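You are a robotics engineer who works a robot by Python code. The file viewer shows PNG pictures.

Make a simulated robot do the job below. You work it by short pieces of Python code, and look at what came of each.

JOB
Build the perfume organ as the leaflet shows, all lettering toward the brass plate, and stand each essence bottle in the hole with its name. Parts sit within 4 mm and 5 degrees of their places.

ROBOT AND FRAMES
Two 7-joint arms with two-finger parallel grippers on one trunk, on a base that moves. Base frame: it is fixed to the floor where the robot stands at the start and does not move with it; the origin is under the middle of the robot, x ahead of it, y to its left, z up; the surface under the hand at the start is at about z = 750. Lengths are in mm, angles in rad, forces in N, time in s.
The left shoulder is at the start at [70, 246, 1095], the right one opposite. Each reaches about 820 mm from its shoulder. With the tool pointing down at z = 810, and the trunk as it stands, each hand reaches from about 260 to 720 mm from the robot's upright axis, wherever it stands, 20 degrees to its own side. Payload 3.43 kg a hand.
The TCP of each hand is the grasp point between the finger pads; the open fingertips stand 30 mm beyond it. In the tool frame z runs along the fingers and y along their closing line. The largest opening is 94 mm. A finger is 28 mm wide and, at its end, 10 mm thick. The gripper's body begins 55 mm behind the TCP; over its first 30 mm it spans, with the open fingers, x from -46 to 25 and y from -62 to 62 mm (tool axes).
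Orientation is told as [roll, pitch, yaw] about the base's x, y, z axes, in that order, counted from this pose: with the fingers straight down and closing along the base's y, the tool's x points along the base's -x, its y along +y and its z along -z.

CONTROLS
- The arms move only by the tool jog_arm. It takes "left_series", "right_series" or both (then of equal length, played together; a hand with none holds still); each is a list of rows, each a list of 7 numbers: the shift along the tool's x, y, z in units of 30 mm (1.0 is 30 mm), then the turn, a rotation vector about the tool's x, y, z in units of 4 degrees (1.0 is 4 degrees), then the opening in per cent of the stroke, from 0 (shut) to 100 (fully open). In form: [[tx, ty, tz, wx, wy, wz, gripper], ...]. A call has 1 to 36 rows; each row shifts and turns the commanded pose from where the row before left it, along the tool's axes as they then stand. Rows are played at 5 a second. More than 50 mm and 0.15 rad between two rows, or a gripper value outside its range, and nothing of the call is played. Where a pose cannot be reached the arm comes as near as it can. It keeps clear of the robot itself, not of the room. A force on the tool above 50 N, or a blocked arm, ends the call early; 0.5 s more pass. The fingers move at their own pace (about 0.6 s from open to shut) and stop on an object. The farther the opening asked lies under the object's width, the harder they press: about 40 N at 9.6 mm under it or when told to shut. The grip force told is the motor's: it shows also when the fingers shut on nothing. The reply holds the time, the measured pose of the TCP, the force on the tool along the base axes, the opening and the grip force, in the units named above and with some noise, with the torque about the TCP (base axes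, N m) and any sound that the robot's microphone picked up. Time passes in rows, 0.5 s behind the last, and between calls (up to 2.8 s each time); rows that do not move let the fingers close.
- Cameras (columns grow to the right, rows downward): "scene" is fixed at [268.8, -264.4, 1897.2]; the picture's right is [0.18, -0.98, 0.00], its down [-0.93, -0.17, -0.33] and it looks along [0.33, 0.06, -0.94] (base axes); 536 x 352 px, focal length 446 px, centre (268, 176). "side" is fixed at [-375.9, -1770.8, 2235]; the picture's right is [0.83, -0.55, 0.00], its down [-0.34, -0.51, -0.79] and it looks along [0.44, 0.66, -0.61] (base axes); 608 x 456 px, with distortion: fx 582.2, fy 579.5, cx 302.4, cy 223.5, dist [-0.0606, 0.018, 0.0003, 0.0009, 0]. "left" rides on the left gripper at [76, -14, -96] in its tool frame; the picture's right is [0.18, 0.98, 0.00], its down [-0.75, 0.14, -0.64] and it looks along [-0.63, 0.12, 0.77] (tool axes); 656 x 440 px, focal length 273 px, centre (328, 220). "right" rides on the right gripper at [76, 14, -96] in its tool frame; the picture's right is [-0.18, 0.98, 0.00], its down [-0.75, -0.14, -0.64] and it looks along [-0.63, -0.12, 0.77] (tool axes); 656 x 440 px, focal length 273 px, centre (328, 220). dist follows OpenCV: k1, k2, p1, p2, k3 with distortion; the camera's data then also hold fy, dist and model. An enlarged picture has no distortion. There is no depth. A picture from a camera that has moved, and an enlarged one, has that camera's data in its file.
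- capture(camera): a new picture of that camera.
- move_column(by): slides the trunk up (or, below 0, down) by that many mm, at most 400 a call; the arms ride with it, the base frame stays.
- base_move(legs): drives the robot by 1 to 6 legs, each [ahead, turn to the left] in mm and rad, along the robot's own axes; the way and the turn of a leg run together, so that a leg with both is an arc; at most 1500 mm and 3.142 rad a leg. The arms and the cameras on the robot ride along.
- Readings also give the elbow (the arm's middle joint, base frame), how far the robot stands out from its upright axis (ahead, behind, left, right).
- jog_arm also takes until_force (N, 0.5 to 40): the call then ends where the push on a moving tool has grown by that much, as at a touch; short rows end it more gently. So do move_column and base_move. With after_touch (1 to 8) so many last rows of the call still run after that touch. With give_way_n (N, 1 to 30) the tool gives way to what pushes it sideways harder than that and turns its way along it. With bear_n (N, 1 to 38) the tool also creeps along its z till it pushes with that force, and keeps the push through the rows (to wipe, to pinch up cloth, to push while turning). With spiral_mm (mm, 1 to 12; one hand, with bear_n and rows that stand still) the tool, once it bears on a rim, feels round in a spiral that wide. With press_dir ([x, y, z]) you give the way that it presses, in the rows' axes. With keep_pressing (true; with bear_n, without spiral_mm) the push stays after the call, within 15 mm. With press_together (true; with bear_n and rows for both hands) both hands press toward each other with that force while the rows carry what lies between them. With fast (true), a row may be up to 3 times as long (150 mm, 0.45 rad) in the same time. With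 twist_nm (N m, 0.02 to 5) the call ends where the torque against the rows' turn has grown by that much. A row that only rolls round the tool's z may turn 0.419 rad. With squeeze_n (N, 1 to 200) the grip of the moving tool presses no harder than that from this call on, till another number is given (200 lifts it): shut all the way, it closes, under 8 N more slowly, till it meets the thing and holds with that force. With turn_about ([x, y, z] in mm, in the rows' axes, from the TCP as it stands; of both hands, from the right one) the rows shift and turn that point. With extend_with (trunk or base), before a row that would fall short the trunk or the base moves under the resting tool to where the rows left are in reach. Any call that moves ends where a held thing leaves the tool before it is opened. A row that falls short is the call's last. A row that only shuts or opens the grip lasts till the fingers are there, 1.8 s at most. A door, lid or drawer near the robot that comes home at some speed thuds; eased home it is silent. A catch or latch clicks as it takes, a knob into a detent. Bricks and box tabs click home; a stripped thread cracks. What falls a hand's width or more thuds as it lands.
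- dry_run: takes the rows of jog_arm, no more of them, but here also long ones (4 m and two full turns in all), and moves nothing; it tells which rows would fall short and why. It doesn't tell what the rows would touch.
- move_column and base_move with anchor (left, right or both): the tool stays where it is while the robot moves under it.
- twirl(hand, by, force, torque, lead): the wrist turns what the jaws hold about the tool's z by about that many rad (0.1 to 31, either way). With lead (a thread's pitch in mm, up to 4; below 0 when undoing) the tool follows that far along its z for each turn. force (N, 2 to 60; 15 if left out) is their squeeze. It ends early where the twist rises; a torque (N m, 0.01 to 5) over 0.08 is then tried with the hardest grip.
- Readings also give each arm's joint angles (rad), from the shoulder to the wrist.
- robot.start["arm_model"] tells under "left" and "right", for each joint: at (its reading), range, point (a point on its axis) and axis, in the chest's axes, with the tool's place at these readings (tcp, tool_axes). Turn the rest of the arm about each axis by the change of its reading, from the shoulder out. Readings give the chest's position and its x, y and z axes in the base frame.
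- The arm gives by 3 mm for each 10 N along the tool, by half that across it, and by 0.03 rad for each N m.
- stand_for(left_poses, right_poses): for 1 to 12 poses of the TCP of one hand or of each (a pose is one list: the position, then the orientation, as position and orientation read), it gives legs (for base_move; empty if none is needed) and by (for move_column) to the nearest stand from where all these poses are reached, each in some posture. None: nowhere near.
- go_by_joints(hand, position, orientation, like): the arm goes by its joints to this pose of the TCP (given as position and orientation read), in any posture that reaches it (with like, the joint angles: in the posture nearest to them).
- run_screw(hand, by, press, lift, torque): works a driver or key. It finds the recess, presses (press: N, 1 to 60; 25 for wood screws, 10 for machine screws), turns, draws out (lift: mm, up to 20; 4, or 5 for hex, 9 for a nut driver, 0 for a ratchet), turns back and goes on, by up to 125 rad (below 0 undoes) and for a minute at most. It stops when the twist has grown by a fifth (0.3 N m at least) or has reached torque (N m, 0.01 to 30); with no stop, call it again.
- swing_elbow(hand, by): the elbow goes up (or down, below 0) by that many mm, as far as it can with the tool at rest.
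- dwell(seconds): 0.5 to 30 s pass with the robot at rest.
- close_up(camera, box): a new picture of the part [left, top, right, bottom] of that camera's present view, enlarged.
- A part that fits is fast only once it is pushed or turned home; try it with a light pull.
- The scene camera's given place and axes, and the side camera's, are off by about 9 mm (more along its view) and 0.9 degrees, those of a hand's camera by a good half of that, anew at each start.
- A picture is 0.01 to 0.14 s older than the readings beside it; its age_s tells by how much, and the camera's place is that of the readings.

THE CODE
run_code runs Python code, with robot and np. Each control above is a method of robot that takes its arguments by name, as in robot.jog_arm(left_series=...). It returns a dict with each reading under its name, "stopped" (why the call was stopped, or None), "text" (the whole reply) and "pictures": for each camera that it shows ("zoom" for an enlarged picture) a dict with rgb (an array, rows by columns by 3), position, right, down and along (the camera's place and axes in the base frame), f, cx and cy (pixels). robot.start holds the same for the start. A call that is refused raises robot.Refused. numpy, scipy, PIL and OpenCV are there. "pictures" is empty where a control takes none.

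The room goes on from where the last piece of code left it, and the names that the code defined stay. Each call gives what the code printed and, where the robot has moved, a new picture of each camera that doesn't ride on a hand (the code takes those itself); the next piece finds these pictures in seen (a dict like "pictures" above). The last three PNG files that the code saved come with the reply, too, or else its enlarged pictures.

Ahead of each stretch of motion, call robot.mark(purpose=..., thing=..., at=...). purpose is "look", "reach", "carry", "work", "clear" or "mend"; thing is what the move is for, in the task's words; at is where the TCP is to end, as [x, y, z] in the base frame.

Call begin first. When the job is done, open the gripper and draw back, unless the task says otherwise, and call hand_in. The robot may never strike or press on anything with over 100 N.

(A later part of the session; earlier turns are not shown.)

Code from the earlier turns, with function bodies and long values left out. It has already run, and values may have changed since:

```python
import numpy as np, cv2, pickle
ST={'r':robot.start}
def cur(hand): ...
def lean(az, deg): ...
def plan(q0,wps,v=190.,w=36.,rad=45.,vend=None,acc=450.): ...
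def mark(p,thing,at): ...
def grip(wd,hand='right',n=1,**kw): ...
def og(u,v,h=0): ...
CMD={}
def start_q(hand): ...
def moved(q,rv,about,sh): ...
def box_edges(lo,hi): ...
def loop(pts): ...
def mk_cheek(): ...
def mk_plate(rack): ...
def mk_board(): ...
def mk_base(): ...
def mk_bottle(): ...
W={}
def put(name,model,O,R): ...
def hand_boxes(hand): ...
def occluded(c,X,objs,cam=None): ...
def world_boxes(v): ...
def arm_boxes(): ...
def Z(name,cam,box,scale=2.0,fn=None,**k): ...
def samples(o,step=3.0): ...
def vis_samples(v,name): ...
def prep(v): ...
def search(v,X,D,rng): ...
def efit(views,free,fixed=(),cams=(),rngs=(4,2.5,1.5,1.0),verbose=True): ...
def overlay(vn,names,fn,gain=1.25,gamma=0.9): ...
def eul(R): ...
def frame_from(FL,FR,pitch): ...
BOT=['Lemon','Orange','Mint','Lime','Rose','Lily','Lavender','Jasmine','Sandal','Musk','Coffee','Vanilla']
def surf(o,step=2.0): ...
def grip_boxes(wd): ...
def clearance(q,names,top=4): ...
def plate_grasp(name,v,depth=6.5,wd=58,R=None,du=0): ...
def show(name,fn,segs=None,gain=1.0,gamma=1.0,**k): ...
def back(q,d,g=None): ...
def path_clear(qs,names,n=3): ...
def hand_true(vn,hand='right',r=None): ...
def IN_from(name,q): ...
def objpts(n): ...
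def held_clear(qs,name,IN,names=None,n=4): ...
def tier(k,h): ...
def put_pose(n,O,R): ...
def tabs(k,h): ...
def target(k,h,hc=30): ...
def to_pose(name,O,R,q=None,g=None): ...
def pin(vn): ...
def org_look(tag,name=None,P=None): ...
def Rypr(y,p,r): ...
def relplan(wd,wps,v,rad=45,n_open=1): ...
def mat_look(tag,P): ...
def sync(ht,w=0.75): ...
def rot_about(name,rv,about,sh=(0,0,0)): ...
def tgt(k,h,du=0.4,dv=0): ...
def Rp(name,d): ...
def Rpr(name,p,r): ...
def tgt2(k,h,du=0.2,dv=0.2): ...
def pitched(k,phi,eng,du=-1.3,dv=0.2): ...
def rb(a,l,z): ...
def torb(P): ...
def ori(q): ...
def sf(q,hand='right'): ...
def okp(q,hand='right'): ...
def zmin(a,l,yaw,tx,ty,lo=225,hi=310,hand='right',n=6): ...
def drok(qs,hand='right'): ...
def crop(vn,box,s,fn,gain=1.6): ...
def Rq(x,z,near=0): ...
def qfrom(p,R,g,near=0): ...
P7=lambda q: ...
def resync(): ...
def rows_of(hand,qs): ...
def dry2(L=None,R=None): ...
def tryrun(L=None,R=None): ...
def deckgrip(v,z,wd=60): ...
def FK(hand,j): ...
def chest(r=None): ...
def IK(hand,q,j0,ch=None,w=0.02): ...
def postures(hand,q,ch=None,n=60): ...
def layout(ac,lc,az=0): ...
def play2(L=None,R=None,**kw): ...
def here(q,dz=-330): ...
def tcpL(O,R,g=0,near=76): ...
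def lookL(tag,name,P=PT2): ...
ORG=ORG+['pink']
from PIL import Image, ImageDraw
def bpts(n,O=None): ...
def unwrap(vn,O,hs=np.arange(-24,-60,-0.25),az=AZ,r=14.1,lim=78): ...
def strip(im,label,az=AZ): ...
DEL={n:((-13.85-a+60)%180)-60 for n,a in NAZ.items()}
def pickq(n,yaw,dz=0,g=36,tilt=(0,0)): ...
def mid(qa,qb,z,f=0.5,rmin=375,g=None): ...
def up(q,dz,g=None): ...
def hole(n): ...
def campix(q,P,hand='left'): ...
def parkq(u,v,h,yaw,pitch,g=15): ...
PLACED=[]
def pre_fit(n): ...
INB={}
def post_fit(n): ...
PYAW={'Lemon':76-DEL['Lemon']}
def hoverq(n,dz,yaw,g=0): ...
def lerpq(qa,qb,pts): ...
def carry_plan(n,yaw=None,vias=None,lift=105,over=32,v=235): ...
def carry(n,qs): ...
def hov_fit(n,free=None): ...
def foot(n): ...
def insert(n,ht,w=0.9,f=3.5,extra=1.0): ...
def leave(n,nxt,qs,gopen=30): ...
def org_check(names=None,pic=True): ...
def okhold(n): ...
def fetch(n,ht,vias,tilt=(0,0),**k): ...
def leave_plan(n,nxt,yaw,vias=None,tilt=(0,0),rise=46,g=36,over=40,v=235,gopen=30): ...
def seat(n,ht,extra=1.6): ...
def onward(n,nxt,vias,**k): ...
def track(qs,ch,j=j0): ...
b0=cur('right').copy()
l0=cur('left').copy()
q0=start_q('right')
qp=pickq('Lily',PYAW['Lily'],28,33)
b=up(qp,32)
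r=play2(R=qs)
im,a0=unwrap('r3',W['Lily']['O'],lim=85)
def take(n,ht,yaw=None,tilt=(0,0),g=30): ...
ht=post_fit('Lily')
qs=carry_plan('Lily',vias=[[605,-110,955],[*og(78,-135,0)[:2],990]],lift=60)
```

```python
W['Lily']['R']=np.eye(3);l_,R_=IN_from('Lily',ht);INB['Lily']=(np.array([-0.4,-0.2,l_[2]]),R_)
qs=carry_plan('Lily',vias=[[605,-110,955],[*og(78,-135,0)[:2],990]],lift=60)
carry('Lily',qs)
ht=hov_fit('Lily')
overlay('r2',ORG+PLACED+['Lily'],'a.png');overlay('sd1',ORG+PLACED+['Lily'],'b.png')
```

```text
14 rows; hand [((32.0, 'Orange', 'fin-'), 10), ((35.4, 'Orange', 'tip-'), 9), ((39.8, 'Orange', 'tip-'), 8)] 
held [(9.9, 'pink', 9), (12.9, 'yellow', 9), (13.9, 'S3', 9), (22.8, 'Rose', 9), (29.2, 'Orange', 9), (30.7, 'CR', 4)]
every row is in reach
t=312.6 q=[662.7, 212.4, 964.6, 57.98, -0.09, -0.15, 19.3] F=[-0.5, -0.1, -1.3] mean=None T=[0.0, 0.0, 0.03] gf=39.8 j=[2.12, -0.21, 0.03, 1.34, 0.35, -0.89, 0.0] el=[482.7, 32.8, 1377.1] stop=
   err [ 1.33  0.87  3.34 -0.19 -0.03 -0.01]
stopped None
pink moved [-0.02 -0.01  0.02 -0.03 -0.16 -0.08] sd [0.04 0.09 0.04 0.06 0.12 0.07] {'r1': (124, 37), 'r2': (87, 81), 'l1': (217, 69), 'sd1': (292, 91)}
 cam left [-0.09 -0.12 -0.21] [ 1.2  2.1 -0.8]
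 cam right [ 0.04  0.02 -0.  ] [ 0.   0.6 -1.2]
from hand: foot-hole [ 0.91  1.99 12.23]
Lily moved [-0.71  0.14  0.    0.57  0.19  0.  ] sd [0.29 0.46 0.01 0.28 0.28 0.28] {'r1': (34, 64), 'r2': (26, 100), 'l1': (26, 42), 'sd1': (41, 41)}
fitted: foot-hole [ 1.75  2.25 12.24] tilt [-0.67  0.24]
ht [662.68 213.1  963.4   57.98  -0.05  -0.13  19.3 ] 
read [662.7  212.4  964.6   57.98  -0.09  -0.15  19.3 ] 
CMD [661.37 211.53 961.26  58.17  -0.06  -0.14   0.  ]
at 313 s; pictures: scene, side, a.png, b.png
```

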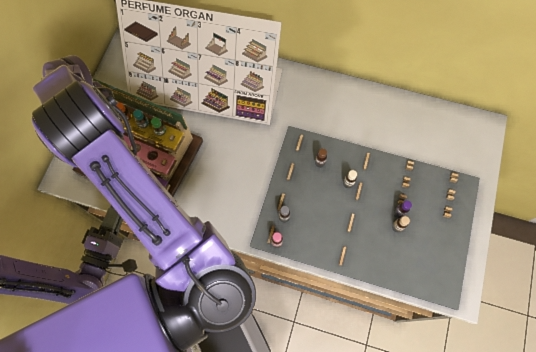

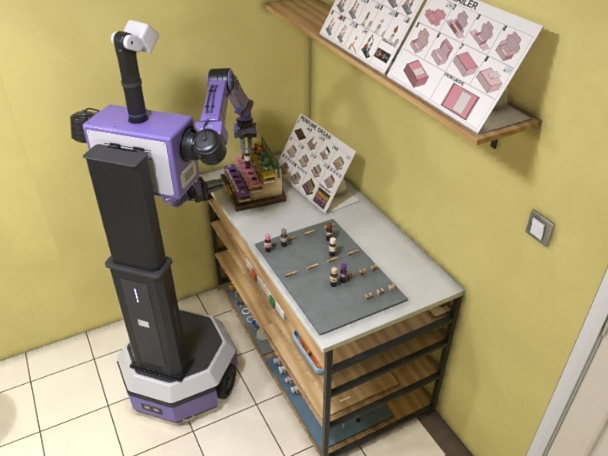

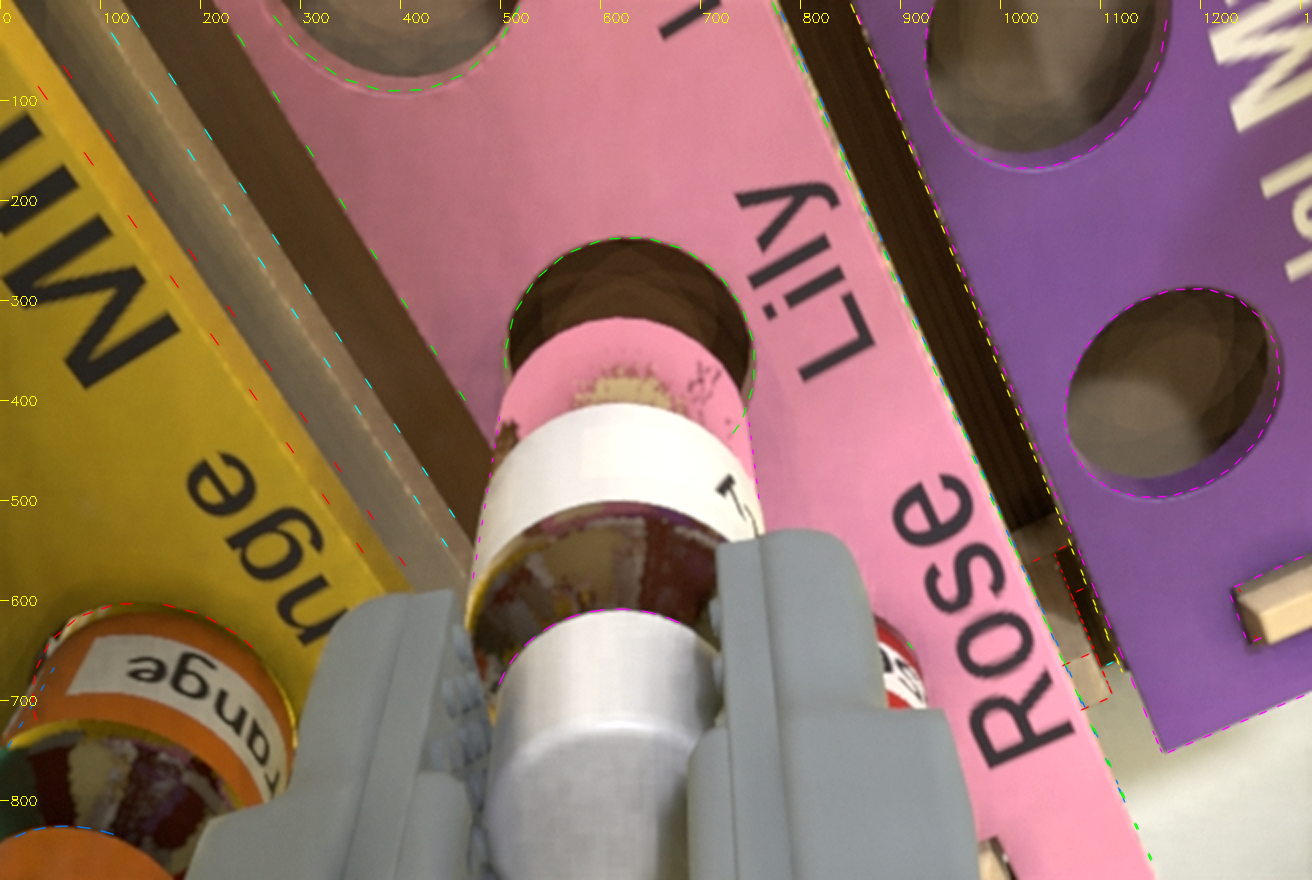

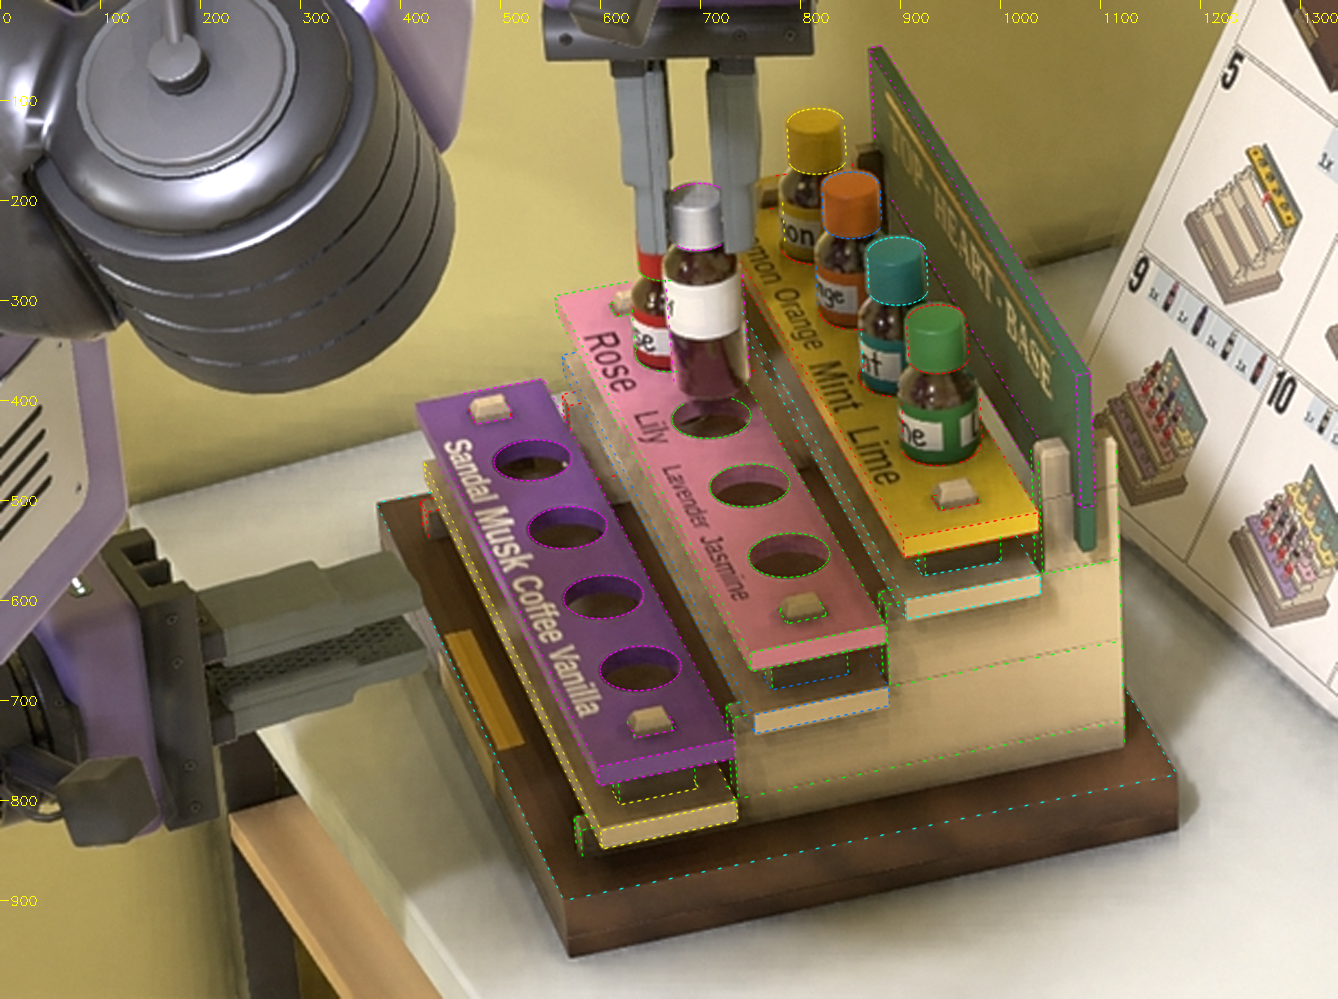

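```python
PYAW['Lavender']=10.
ok,ht=seat('Lily',ht)
if ok: ht=onward('Lily','Lavender',[[622,60,968],[640,-175,950]],g=33)
```

```text
t=314.8 q=[661.1, 210.2, 925.4, 57.93, 0.35, 0.46, 19.3] F=[-0.2, -1.0, -0.3] mean=None T=[-0.07, -0.02, 0.03] gf=39.8 j=[2.01, -0.2, 0.02, 1.3, 0.34, -0.83, -0.02] el=[492.4, 37.8, 1350.0] stop=
   err [-0.3  -0.5   2.13 -0.07  0.02 -0.01]
stopped None
pink moved [-0.01 -0.    0.01  0.07  0.02  0.06] sd [0.04 0.09 0.05 0.06 0.13 0.08] {'r1': (123, 53), 'r2': (77, 75), 'l1': (189, 71), 'sd1': (285, 87)}
 cam left [-0.06 -0.12 -0.2 ] [ 1.1  1.8 -0.8]
 cam right [ 0.01 -0.   -0.02] [ 1.1  1.2 -1.6]
from hand: foot-hole [  0.54   0.86 -27.45]
Lily moved [-0.2   0.1   0.    0.09  0.14  0.07] sd [0.47 0.49 0.01 0.29 0.28 0.32] {'r1': (21, 85), 'r2': (13, 100), 'l1': (15, 53), 'sd1': (24, 54)}
fitted: foot-hole [  0.67   0.79 -27.38] tilt [-0.19  0.1 ]
ht [662.18 211.37 923.78  57.9    0.37   0.45  19.3 ] 
read [661.1  210.2  925.4   57.93   0.35   0.46  19.3 ] 
CMD [661.4  210.7  923.27  58.     0.34   0.47   0.  ]
SEATED
21 rows; hand [((8.8, 'yellow', 'tip-'), 0), ((12.9, 'Lavender', 'tip+'), 20), ((15.9, 'Orange', 'fin-'), 1), ((20.7, 'Lavender', 'tip+'), 19)] own [((4.3, 'Lily', 'tip+'), 0), ((17.4, 'Lily', 'tip-'), 1), ((31.4, 'Lily', 'tip+'), 2)]
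every row is in reach
t=315.4 q=[660.6, 210.7, 924.3, 57.93, 0.35, 0.46, 30.4] F=[-0.2, -0.2, 0.2] mean=[0.14, -0.1, 0.17] T=[-0.01, -0.03, -0.01] gf=0.0 j=[2.02, -0.21, 0.02, 1.3, 0.34, -0.82, -0.02] el=[491.3, 37.2, 1351.0] stop=
t=320.1 q=[632.1, -539.3, 878.5, 10.26, 0.09, -0.16, 32.5] F=[-0.4, 0.0, 0.0] mean=None T=[0.01, -0.02, -0.01] gf=0.1 j=[2.61, 1.14, -1.25, 1.41, 0.62, -0.68, -1.16] el=[538.3, -354.6, 1333.1] stop=
   err [ 1.53 -0.15 -0.72  0.26  0.09 -0.16]
stopped None
CHECK Lily foot-hole [  0.66   0.55 -26.03] tilt [0.06 0.12]
Lavender moved [-0.   -0.   -0.   -0.04 -0.2  -0.12] sd [0.01 0.01 0.01 0.2  0.19 0.24] {'r1': (59, 76), 'sd1': (51, 90)}
 cam right [-0.04  0.09  0.15] [ 0.1 -0.9 -0.6]
ht [ 632.03 -540.07  877.78   10.41    0.05   -0.07   32.5 ] 
read [ 632.1  -539.3   878.5    10.26    0.09   -0.16   32.5 ] 
CMD [ 630.57 -539.15  879.22   10.      0.      0.     33.  ]
cap in tool [ 1.4   0.95 40.18]
at 320 s; pictures: scene, side, a.png, b.png, c.png
```

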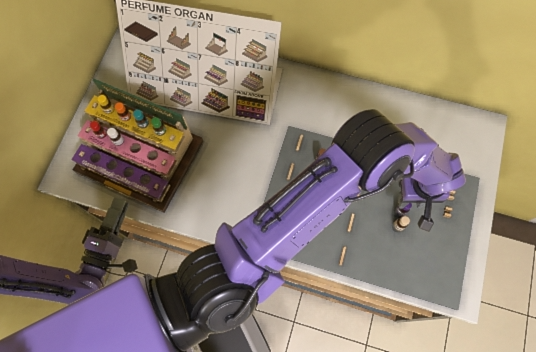

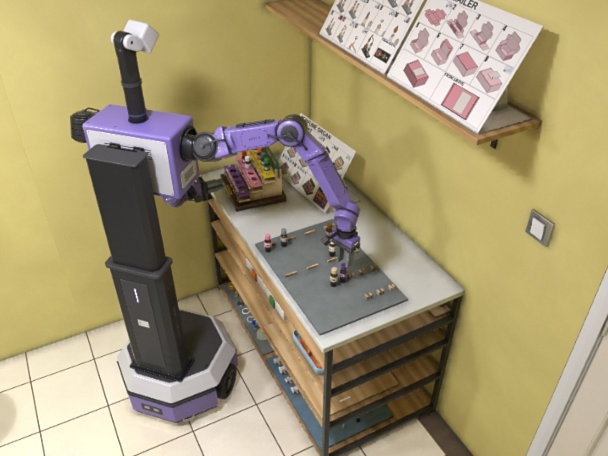

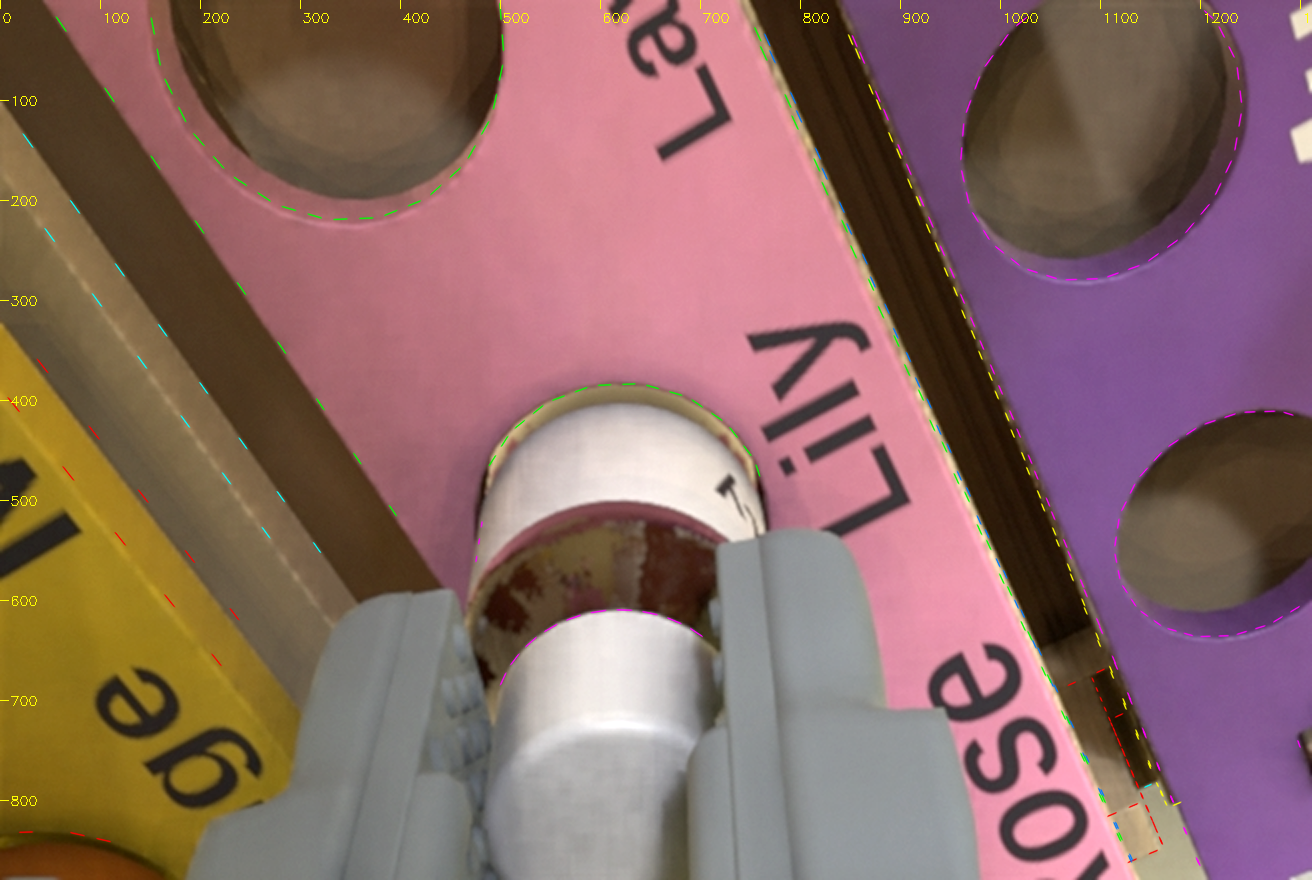

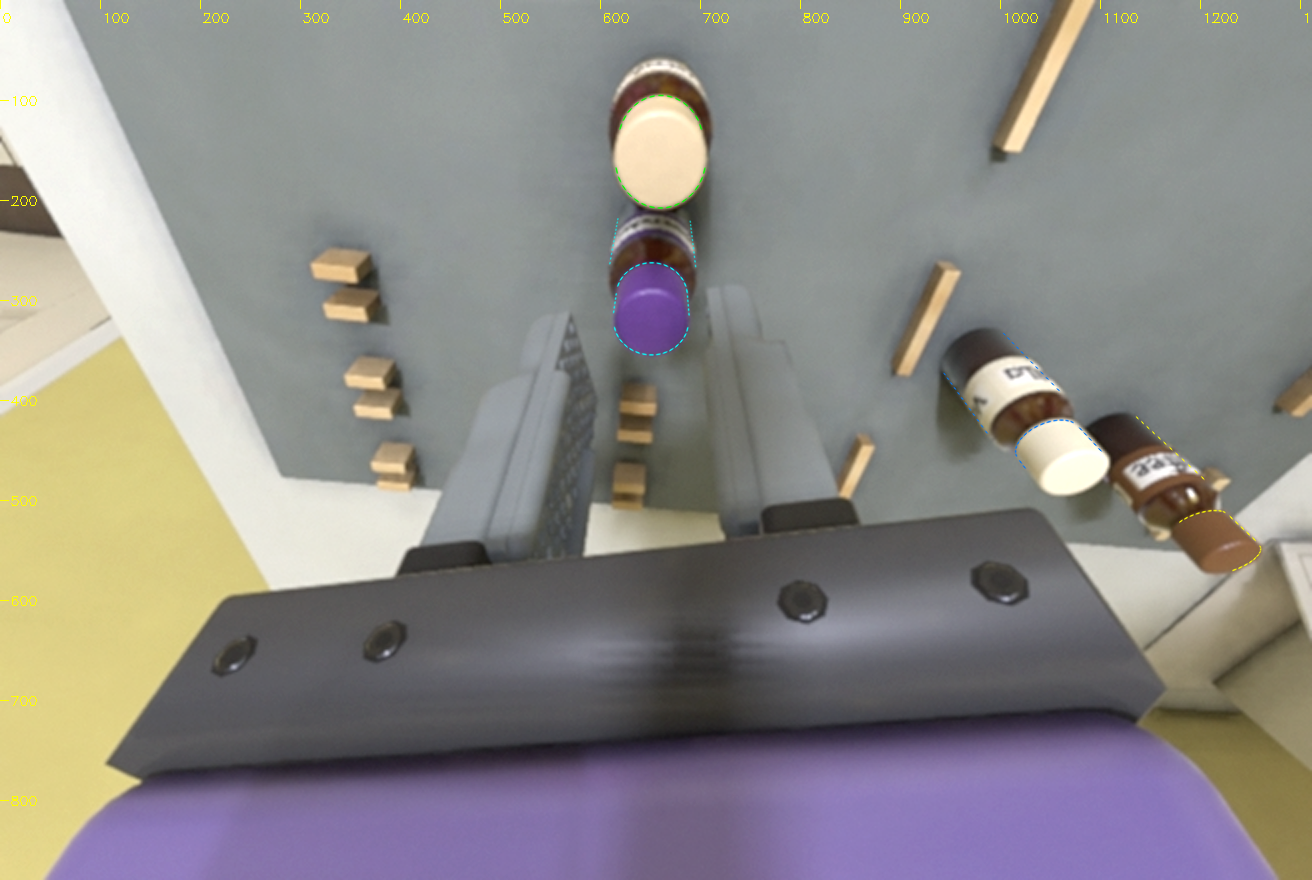

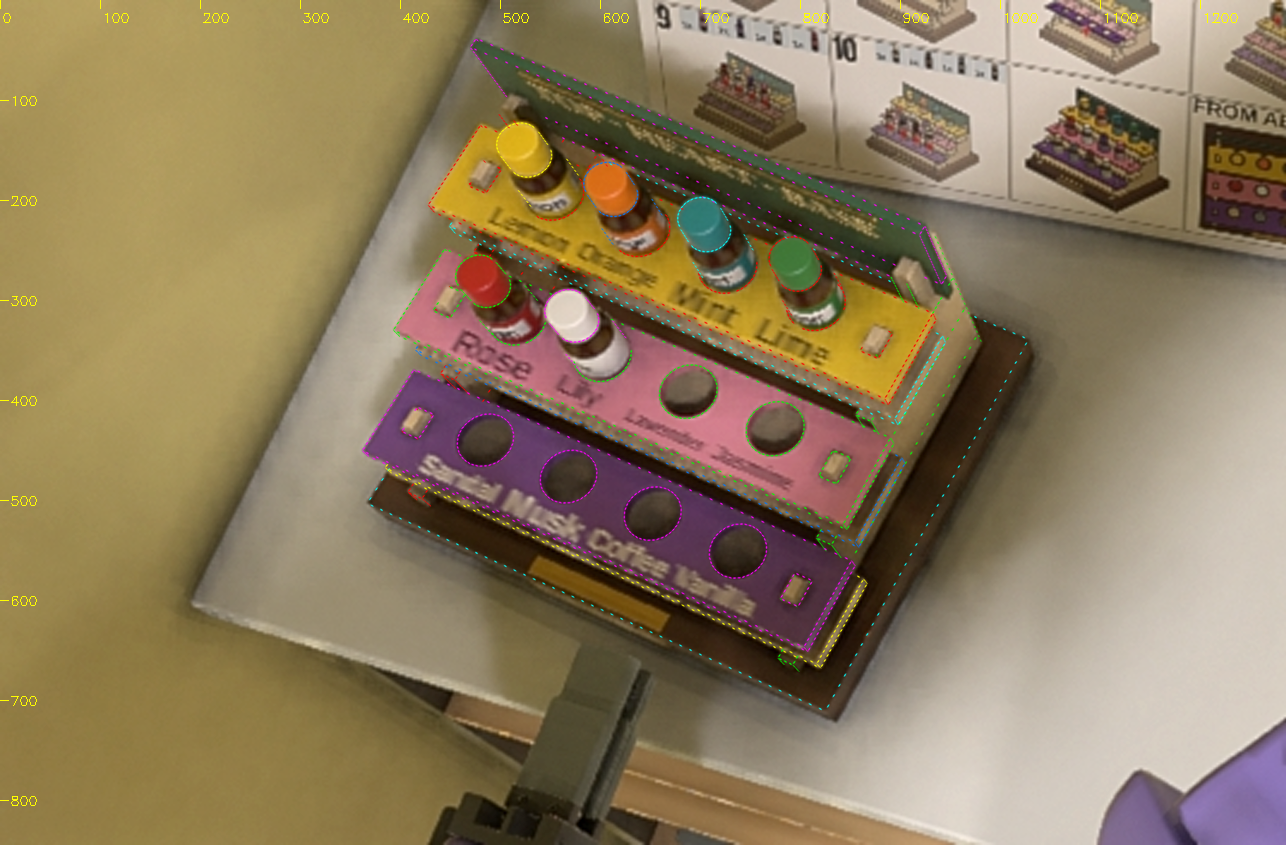

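```python
ht=fetch('Lavender',ht,[[*og(80,-140,0)[:2],990]])
```

```text
t=321.1 q=[629.3, -539.9, 851.7, 10.03, 0.02, -0.11, 30.4] F=[0.3, 0.3, -0.5] mean=None T=[-0.03, 0.03, 0.0] gf=0.1 j=[2.57, 1.22, -1.19, 1.36, 0.58, -0.64, -1.14] el=[531.8, -363.3, 1312.5] stop=
   err [-1.23 -0.55  0.6   0.03  0.02 -0.11]
t=321.7 q=[631.0, -540.0, 850.5, 10.03, 0.02, -0.11, 19.5] F=[-0.1, -0.2, -0.3] mean=[0.33, 0.08, -0.01] T=[-0.03, -0.02, -0.02] gf=39.9 j=[2.57, 1.22, -1.18, 1.36, 0.58, -0.64, -1.13] el=[531.8, -363.3, 1312.5] stop=
Lavender moved [ 0.71  0.14 -0.    0.21 -0.57 -0.01] sd [0.47 0.48 0.01 0.3  0.36 0.19] {'r1': (32, 78), 'sd1': (33, 87)}
 cam right [0.07 0.08 0.02] [-0.7 -0.1 -0.9]
ht [ 630.14 -539.95  849.51   10.05    0.09   -0.04   19.5 ] 
read [ 631.   -540.    850.5    10.03    0.02   -0.11   19.5 ] 
CMD [ 630.53 -539.35  851.1    10.      0.      0.      0.  ]
cap in tool [-0.59 -0.09 11.91] axis in tool (deg) [0.06 0.64] world tilt [ 0.14 -0.71]
20 rows; hand [((31.2, 'Mint', 'tip-'), 16), ((34.8, 'Mint', 'tip-'), 15), ((43.0, 'Lime', 'tip-'), 14)] 
held [(9.9, 'pink', 15), (12.8, 'yellow', 15), (13.3, 'S3', 15), (22.6, 'Lily', 15), (31.0, 'CR', 12), (31.0, 'Mint', 15)]
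every row is in reach
t=326.3 q=[654.0, 162.9, 962.4, 3.9, -0.62, -0.16, 19.5] F=[0.2, -0.2, -0.5] mean=None T=[-0.02, -0.02, 0.02] gf=40.1 j=[2.21, -0.23, -0.04, 1.56, 0.46, -0.78, 0.76] el=[472.6, 28.7, 1397.4] stop=
   err [ 4.51 -0.28  3.07 -0.29  0.01 -0.05]
stopped None
pink moved [ 0.01 -0.   -0.06  0.16 -0.14 -0.06] sd [0.04 0.09 0.04 0.06 0.09 0.07] {'r1': (227, 77), 'r2': (126, 85), 'l1': (189, 69), 'sd1': (262, 84)}
 cam right [ 0.08 -0.05 -0.08] [-0.1  0.6 -0.6]
 cam left [-0.05 -0.05 -0.2 ] [ 1.3  2.  -0.6]
from hand: foot-hole [ 4.26  1.71 12.62]
Lavender moved [ 0.18  0.07 -0.    0.22 -0.05 -0.39] sd [0.26 0.3  0.01 0.23 0.26 0.28] {'r1': (35, 80), 'r2': (27, 92), 'l1': (37, 32), 'sd1': (32, 46)}
fitted: foot-hole [ 4.35  1.92 12.23] tilt [ 0.02 -0.27]
ht [653.98 163.52 961.89   3.82  -0.55  -0.2   19.5 ] 
read [654.   162.9  962.4    3.9   -0.62  -0.16  19.5 ] 
CMD [649.49 163.18 959.33   4.19  -0.63  -0.11   0.  ]
at 326 s; pictures: scene, side, a.png, b.png
```

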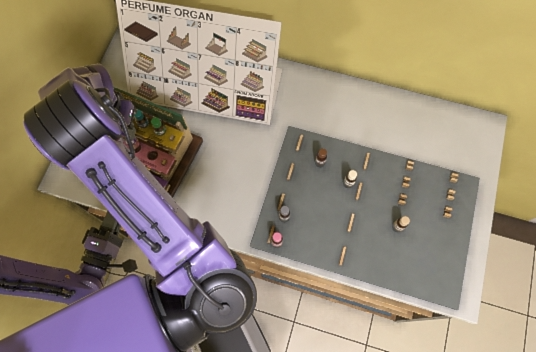

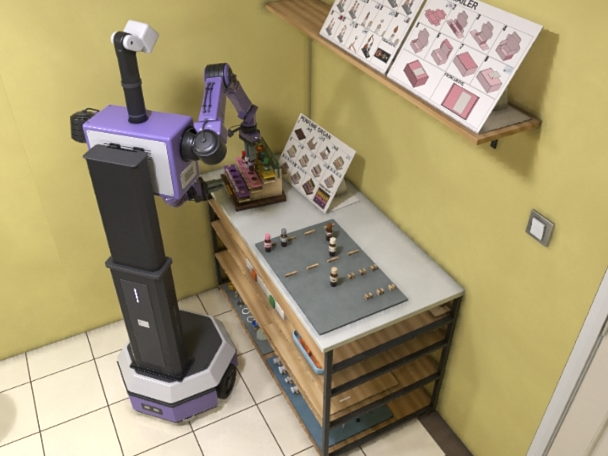

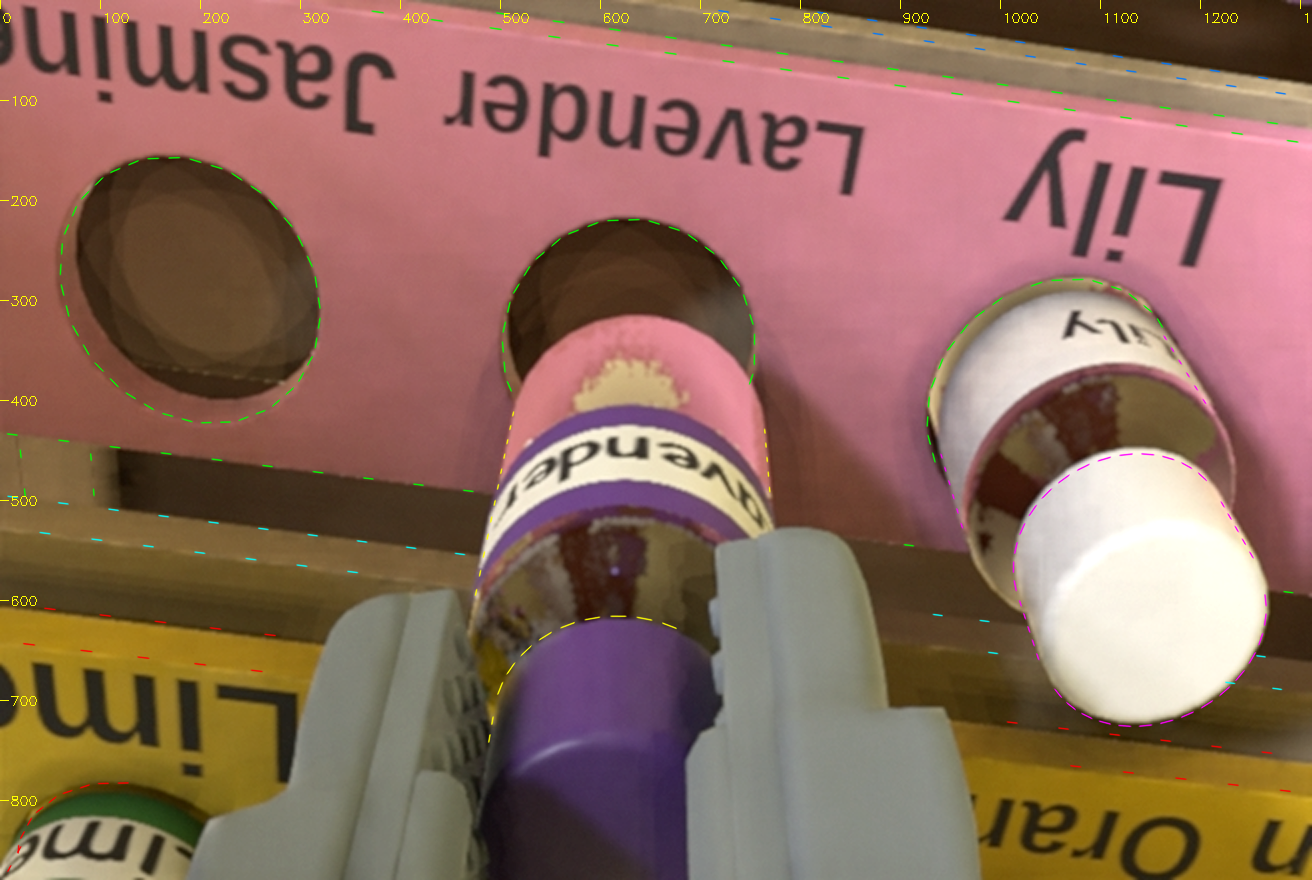

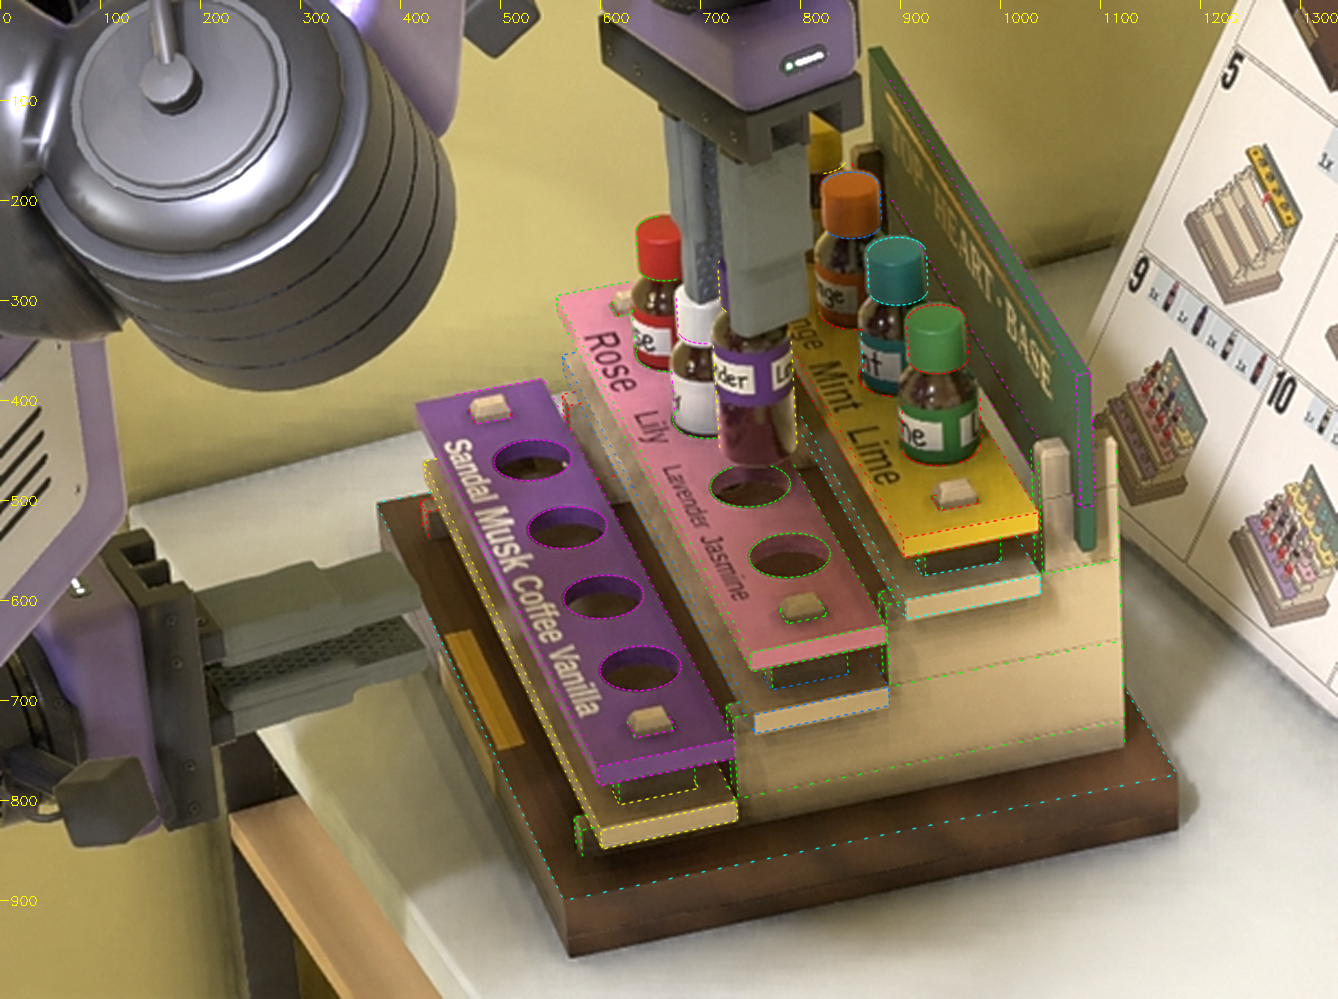

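```python
ok,ht=seat('Lavender',ht)
c,Rc=chest();j0=np.array(ST['r']['right_joint angles'])
for tl in (0,8,12):
    yaw=-40;tilt=lean(yaw,tl)
    qs=leave_plan('Lavender','Jasmine',yaw,vias=[[618,50,965],[590,-130,925]],tilt=tilt,over=18,g=36)
    qp=qs[-1];qg=pickq('Jasmine',yaw,0,36,tilt)
    qe=np.r_[610,45,990,yaw+80,*lean(yaw+80,tl),0]
    more=plan(qg,[up(qg,45)]+lerpq(up(qg,45),qe,[[585,-135,935]])+[qe],v=200,w=38,rad=30)
    allq=list(qs)+[qg]+list(more)
    print(tl,len(allq),tryrun(R=allq))
    T=track(allq,(c,Rc),j0);print('max j4',T[:,3].max().round(2),'max j1',T[:,0].max().round(2),'err',T[:,7].max().round(3),T[len(qs)].round(2))
```

```text
t=329.0 q=[649.8, 162.4, 923.0, 4.01, -1.09, -0.08, 19.5] F=[0.8, 0.1, -0.2] mean=None T=[0.02, 0.02, 0.02] gf=40.1 j=[2.11, -0.24, -0.04, 1.52, 0.44, -0.71, 0.75] el=[482.1, 37.3, 1372.8] stop=stopped in row 9 (right hand): the force on the tool changed by as much as was asked; the commanded pose now lies on the row's line, as far along as t
   err [0. 0. 0. 0. 0. 0.]
stopped stopped in row 9 (right hand): the force on the tool changed by as much as was asked; the commanded pose now lies on the row's line, as far along as the tool got
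pink moved [-0.01  0.02 -0.01 -0.    0.15 -0.07] sd [0.04 0.09 0.04 0.06 0.1  0.07] {'r1': (230, 73), 'r2': (105, 88), 'l1': (159, 78), 'sd1': (240, 80)}
 cam left [-0.08 -0.03 -0.2 ] [ 1.3  2.  -0.6]
 cam right [-0.01 -0.16 -0.21] [-0.6  1.4 -0.9]
from hand: foot-hole [  0.16  -0.24 -27.28]
Lavender moved [-0.17 -0.06 -0.    0.23 -0.09 -0.27] sd [0.34 0.47 0.01 0.26 0.23 0.26] {'r1': (28, 82), 'r2': (19, 94), 'l1': (27, 59), 'sd1': (18, 44)}
fitted: foot-hole [  0.52  -0.51 -27.54] tilt [-0.22  0.42]
ht [649.38 163.46 922.31   3.8   -1.1   -0.23  19.5 ] 
read [649.8  162.4  923.     4.01  -1.09  -0.08  19.5 ] 
CMD [649.8  162.4  923.     4.01  -1.09  -0.08  19.5 ]
SEATED
14 rows; hand [((10.3, 'yellow', 'tip-'), 0), ((13.7, 'Jasmine', 'tip+'), 13), ((18.8, 'Lily', 'tip+'), 1), ((20.8, 'Jasmine', 'tip-'), 12)] own [((4.1, 'Lavender', 'tip+'), 0), ((15.2, 'Lavender', 'tip+'), 1), ((27.3, 'Lavender', 'tip+'), 2)]
every row is in reach
0 29 every row is in reach
max j4 2.51 max j1 2.55 err 0.0 [   2.38    0.87   -0.65    2.41   -0.03    0.4     0.16    0.    570.34 -272.7  1365.87]
14 rows; hand [((10.3, 'yellow', 'tip-'), 0), ((13.4, 'Jasmine', 'tip+'), 13), ((18.8, 'Lily', 'tip+'), 1), ((20.3, 'Jasmine', 'tip-'), 12)] own [((4.1, 'Lavender', 'tip+'), 0), ((15.2, 'Lavender', 'tip+'), 1), ((27.4, 'Lavender', 'tip+'), 2)]
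every row is in reach
8 29 every row is in reach
max j4 2.44 max j1 2.63 err 0.0 [   2.49    0.92   -0.74    2.33    0.1     0.14    0.09    0.    559.49 -293.33 1369.73]
14 rows; hand [((10.3, 'yellow', 'tip-'), 0), ((13.1, 'Jasmine', 'tip+'), 13), ((18.8, 'Lily', 'tip+'), 1), ((19.7, 'Jasmine', 'tip-'), 12)] own [((4.1, 'Lavender', 'tip+'), 0), ((15.2, 'Lavender', 'tip+'), 1), ((27.4, 'Lavender', 'tip+'), 2)]
every row is in reach
12 29 every row is in reach
max j4 2.39 max j1 2.64 err 0.0 [   2.5     0.93   -0.76    2.29    0.17    0.01    0.07    0.    557.58 -297.63 1369.18]
at 329 s; pictures: scene, side, a.png
```

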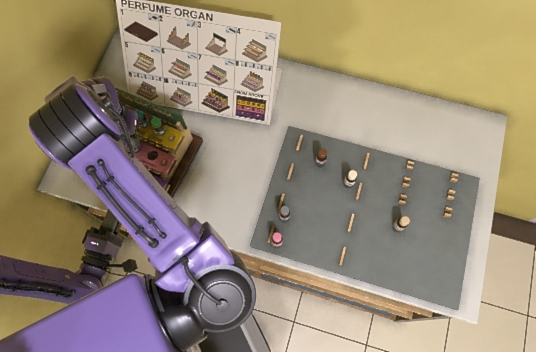

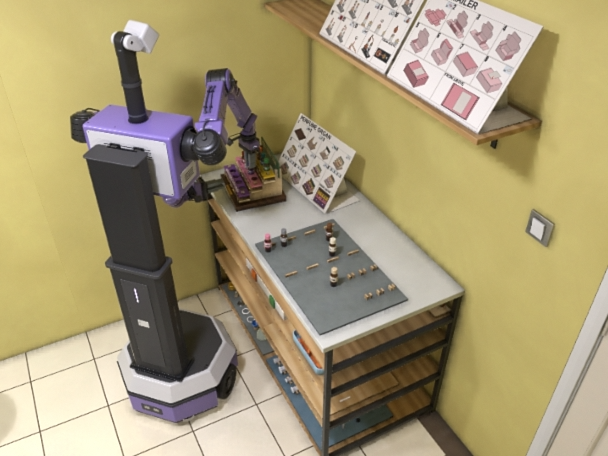

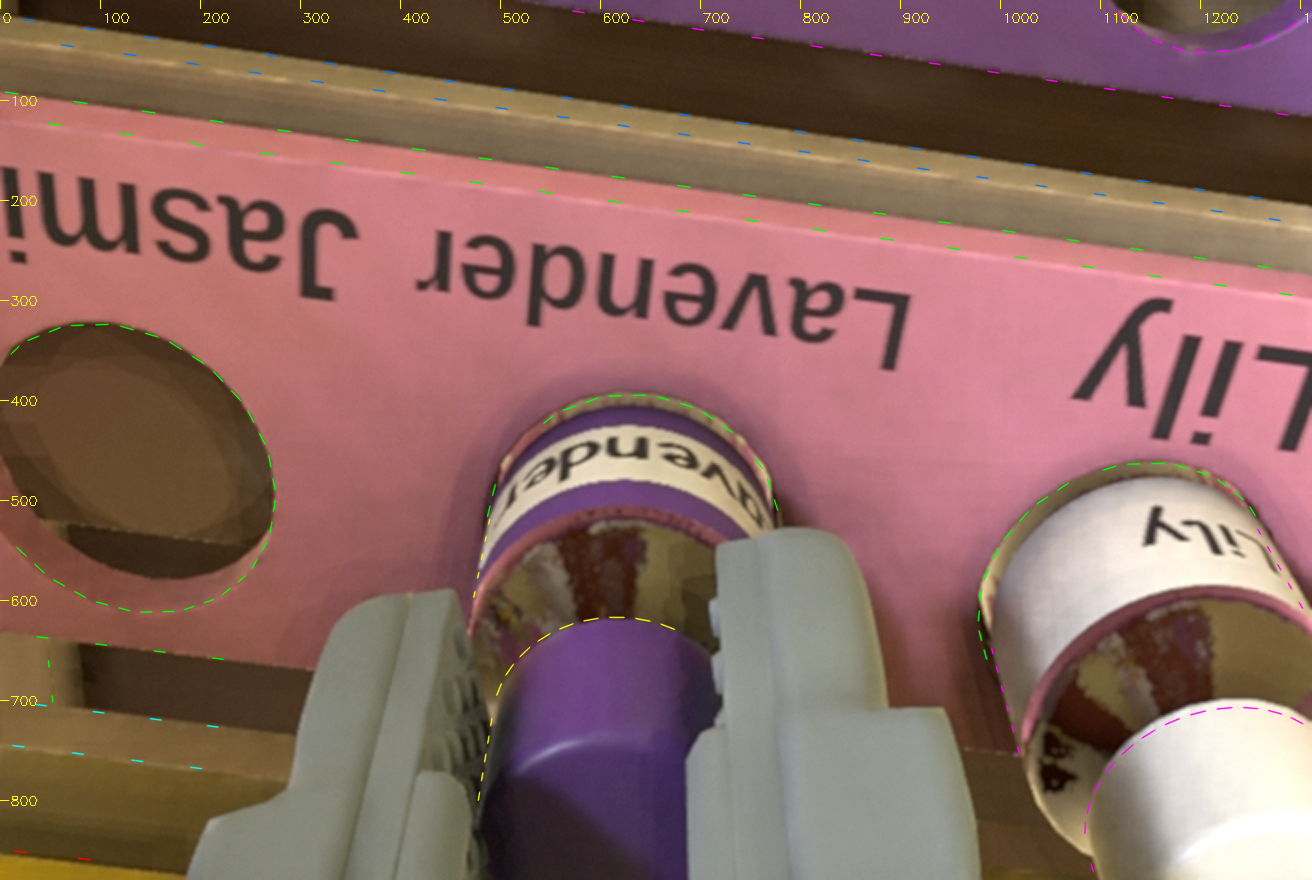

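```python
PYAW['Jasmine']=-40.;TJ=lean(-40,8)
ht=onward('Lavender','Jasmine',[[618,50,965],[590,-130,925]],tilt=TJ,over=20,g=36)
```

```text
14 rows; hand [((10.3, 'yellow', 'tip-'), 0), ((13.4, 'Jasmine', 'tip+'), 13), ((18.8, 'Lily', 'tip+'), 1), ((20.3, 'Jasmine', 'tip-'), 12)] own [((4.1, 'Lavender', 'tip+'), 0), ((15.3, 'Lavender', 'tip+'), 1), ((27.3, 'Lavender', 'tip+'), 2)]
every row is in reach
t=329.5 q=[647.6, 162.5, 922.2, 4.01, -1.09, -0.08, 30.3] F=[-0.2, -0.6, 0.8] mean=[-0.11, 0.18, 0.27] T=[0.0, 0.03, 0.02] gf=0.1 j=[2.11, -0.24, -0.04, 1.52, 0.44, -0.7, 0.75] el=[482.1, 37.3, 1372.8] stop=
t=332.9 q=[493.7, -236.2, 880.4, -39.78, 5.38, 6.11, 35.6] F=[0.9, 0.5, 1.4] mean=None T=[0.02, 0.0, 0.02] gf=0.1 j=[2.61, 0.82, -0.83, 2.41, 0.11, 0.09, 0.12] el=[545.4, -284.9, 1402.7] stop=
   err [-2.19  0.6   1.48  0.22  0.24 -0.02]
stopped None
CHECK Lavender foot-hole [  0.55   0.46 -27.65] tilt [ 0.06 -0.5 ]
Jasmine moved [ 0.   -0.   -0.   -0.62 -0.52 -0.07] sd [0.01 0.01 0.01 0.26 0.4  0.28] {'r1': (62, 61), 'sd1': (45, 100)}
 cam right [-0.12  0.03 -0.  ] [ 0.4 -0.7 -1. ]
ht [ 494.04 -237.17  879.5   -39.79    5.26    6.14   35.6 ] 
read [ 493.7  -236.2   880.4   -39.78    5.38    6.11   35.6 ] 
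CMD [ 495.89 -236.8   878.92  -40.      5.14    6.13   36.  ]
cap in tool [-3.96  0.59 41.79]
at 333 s; pictures: scene, side, b.png, c.png
```

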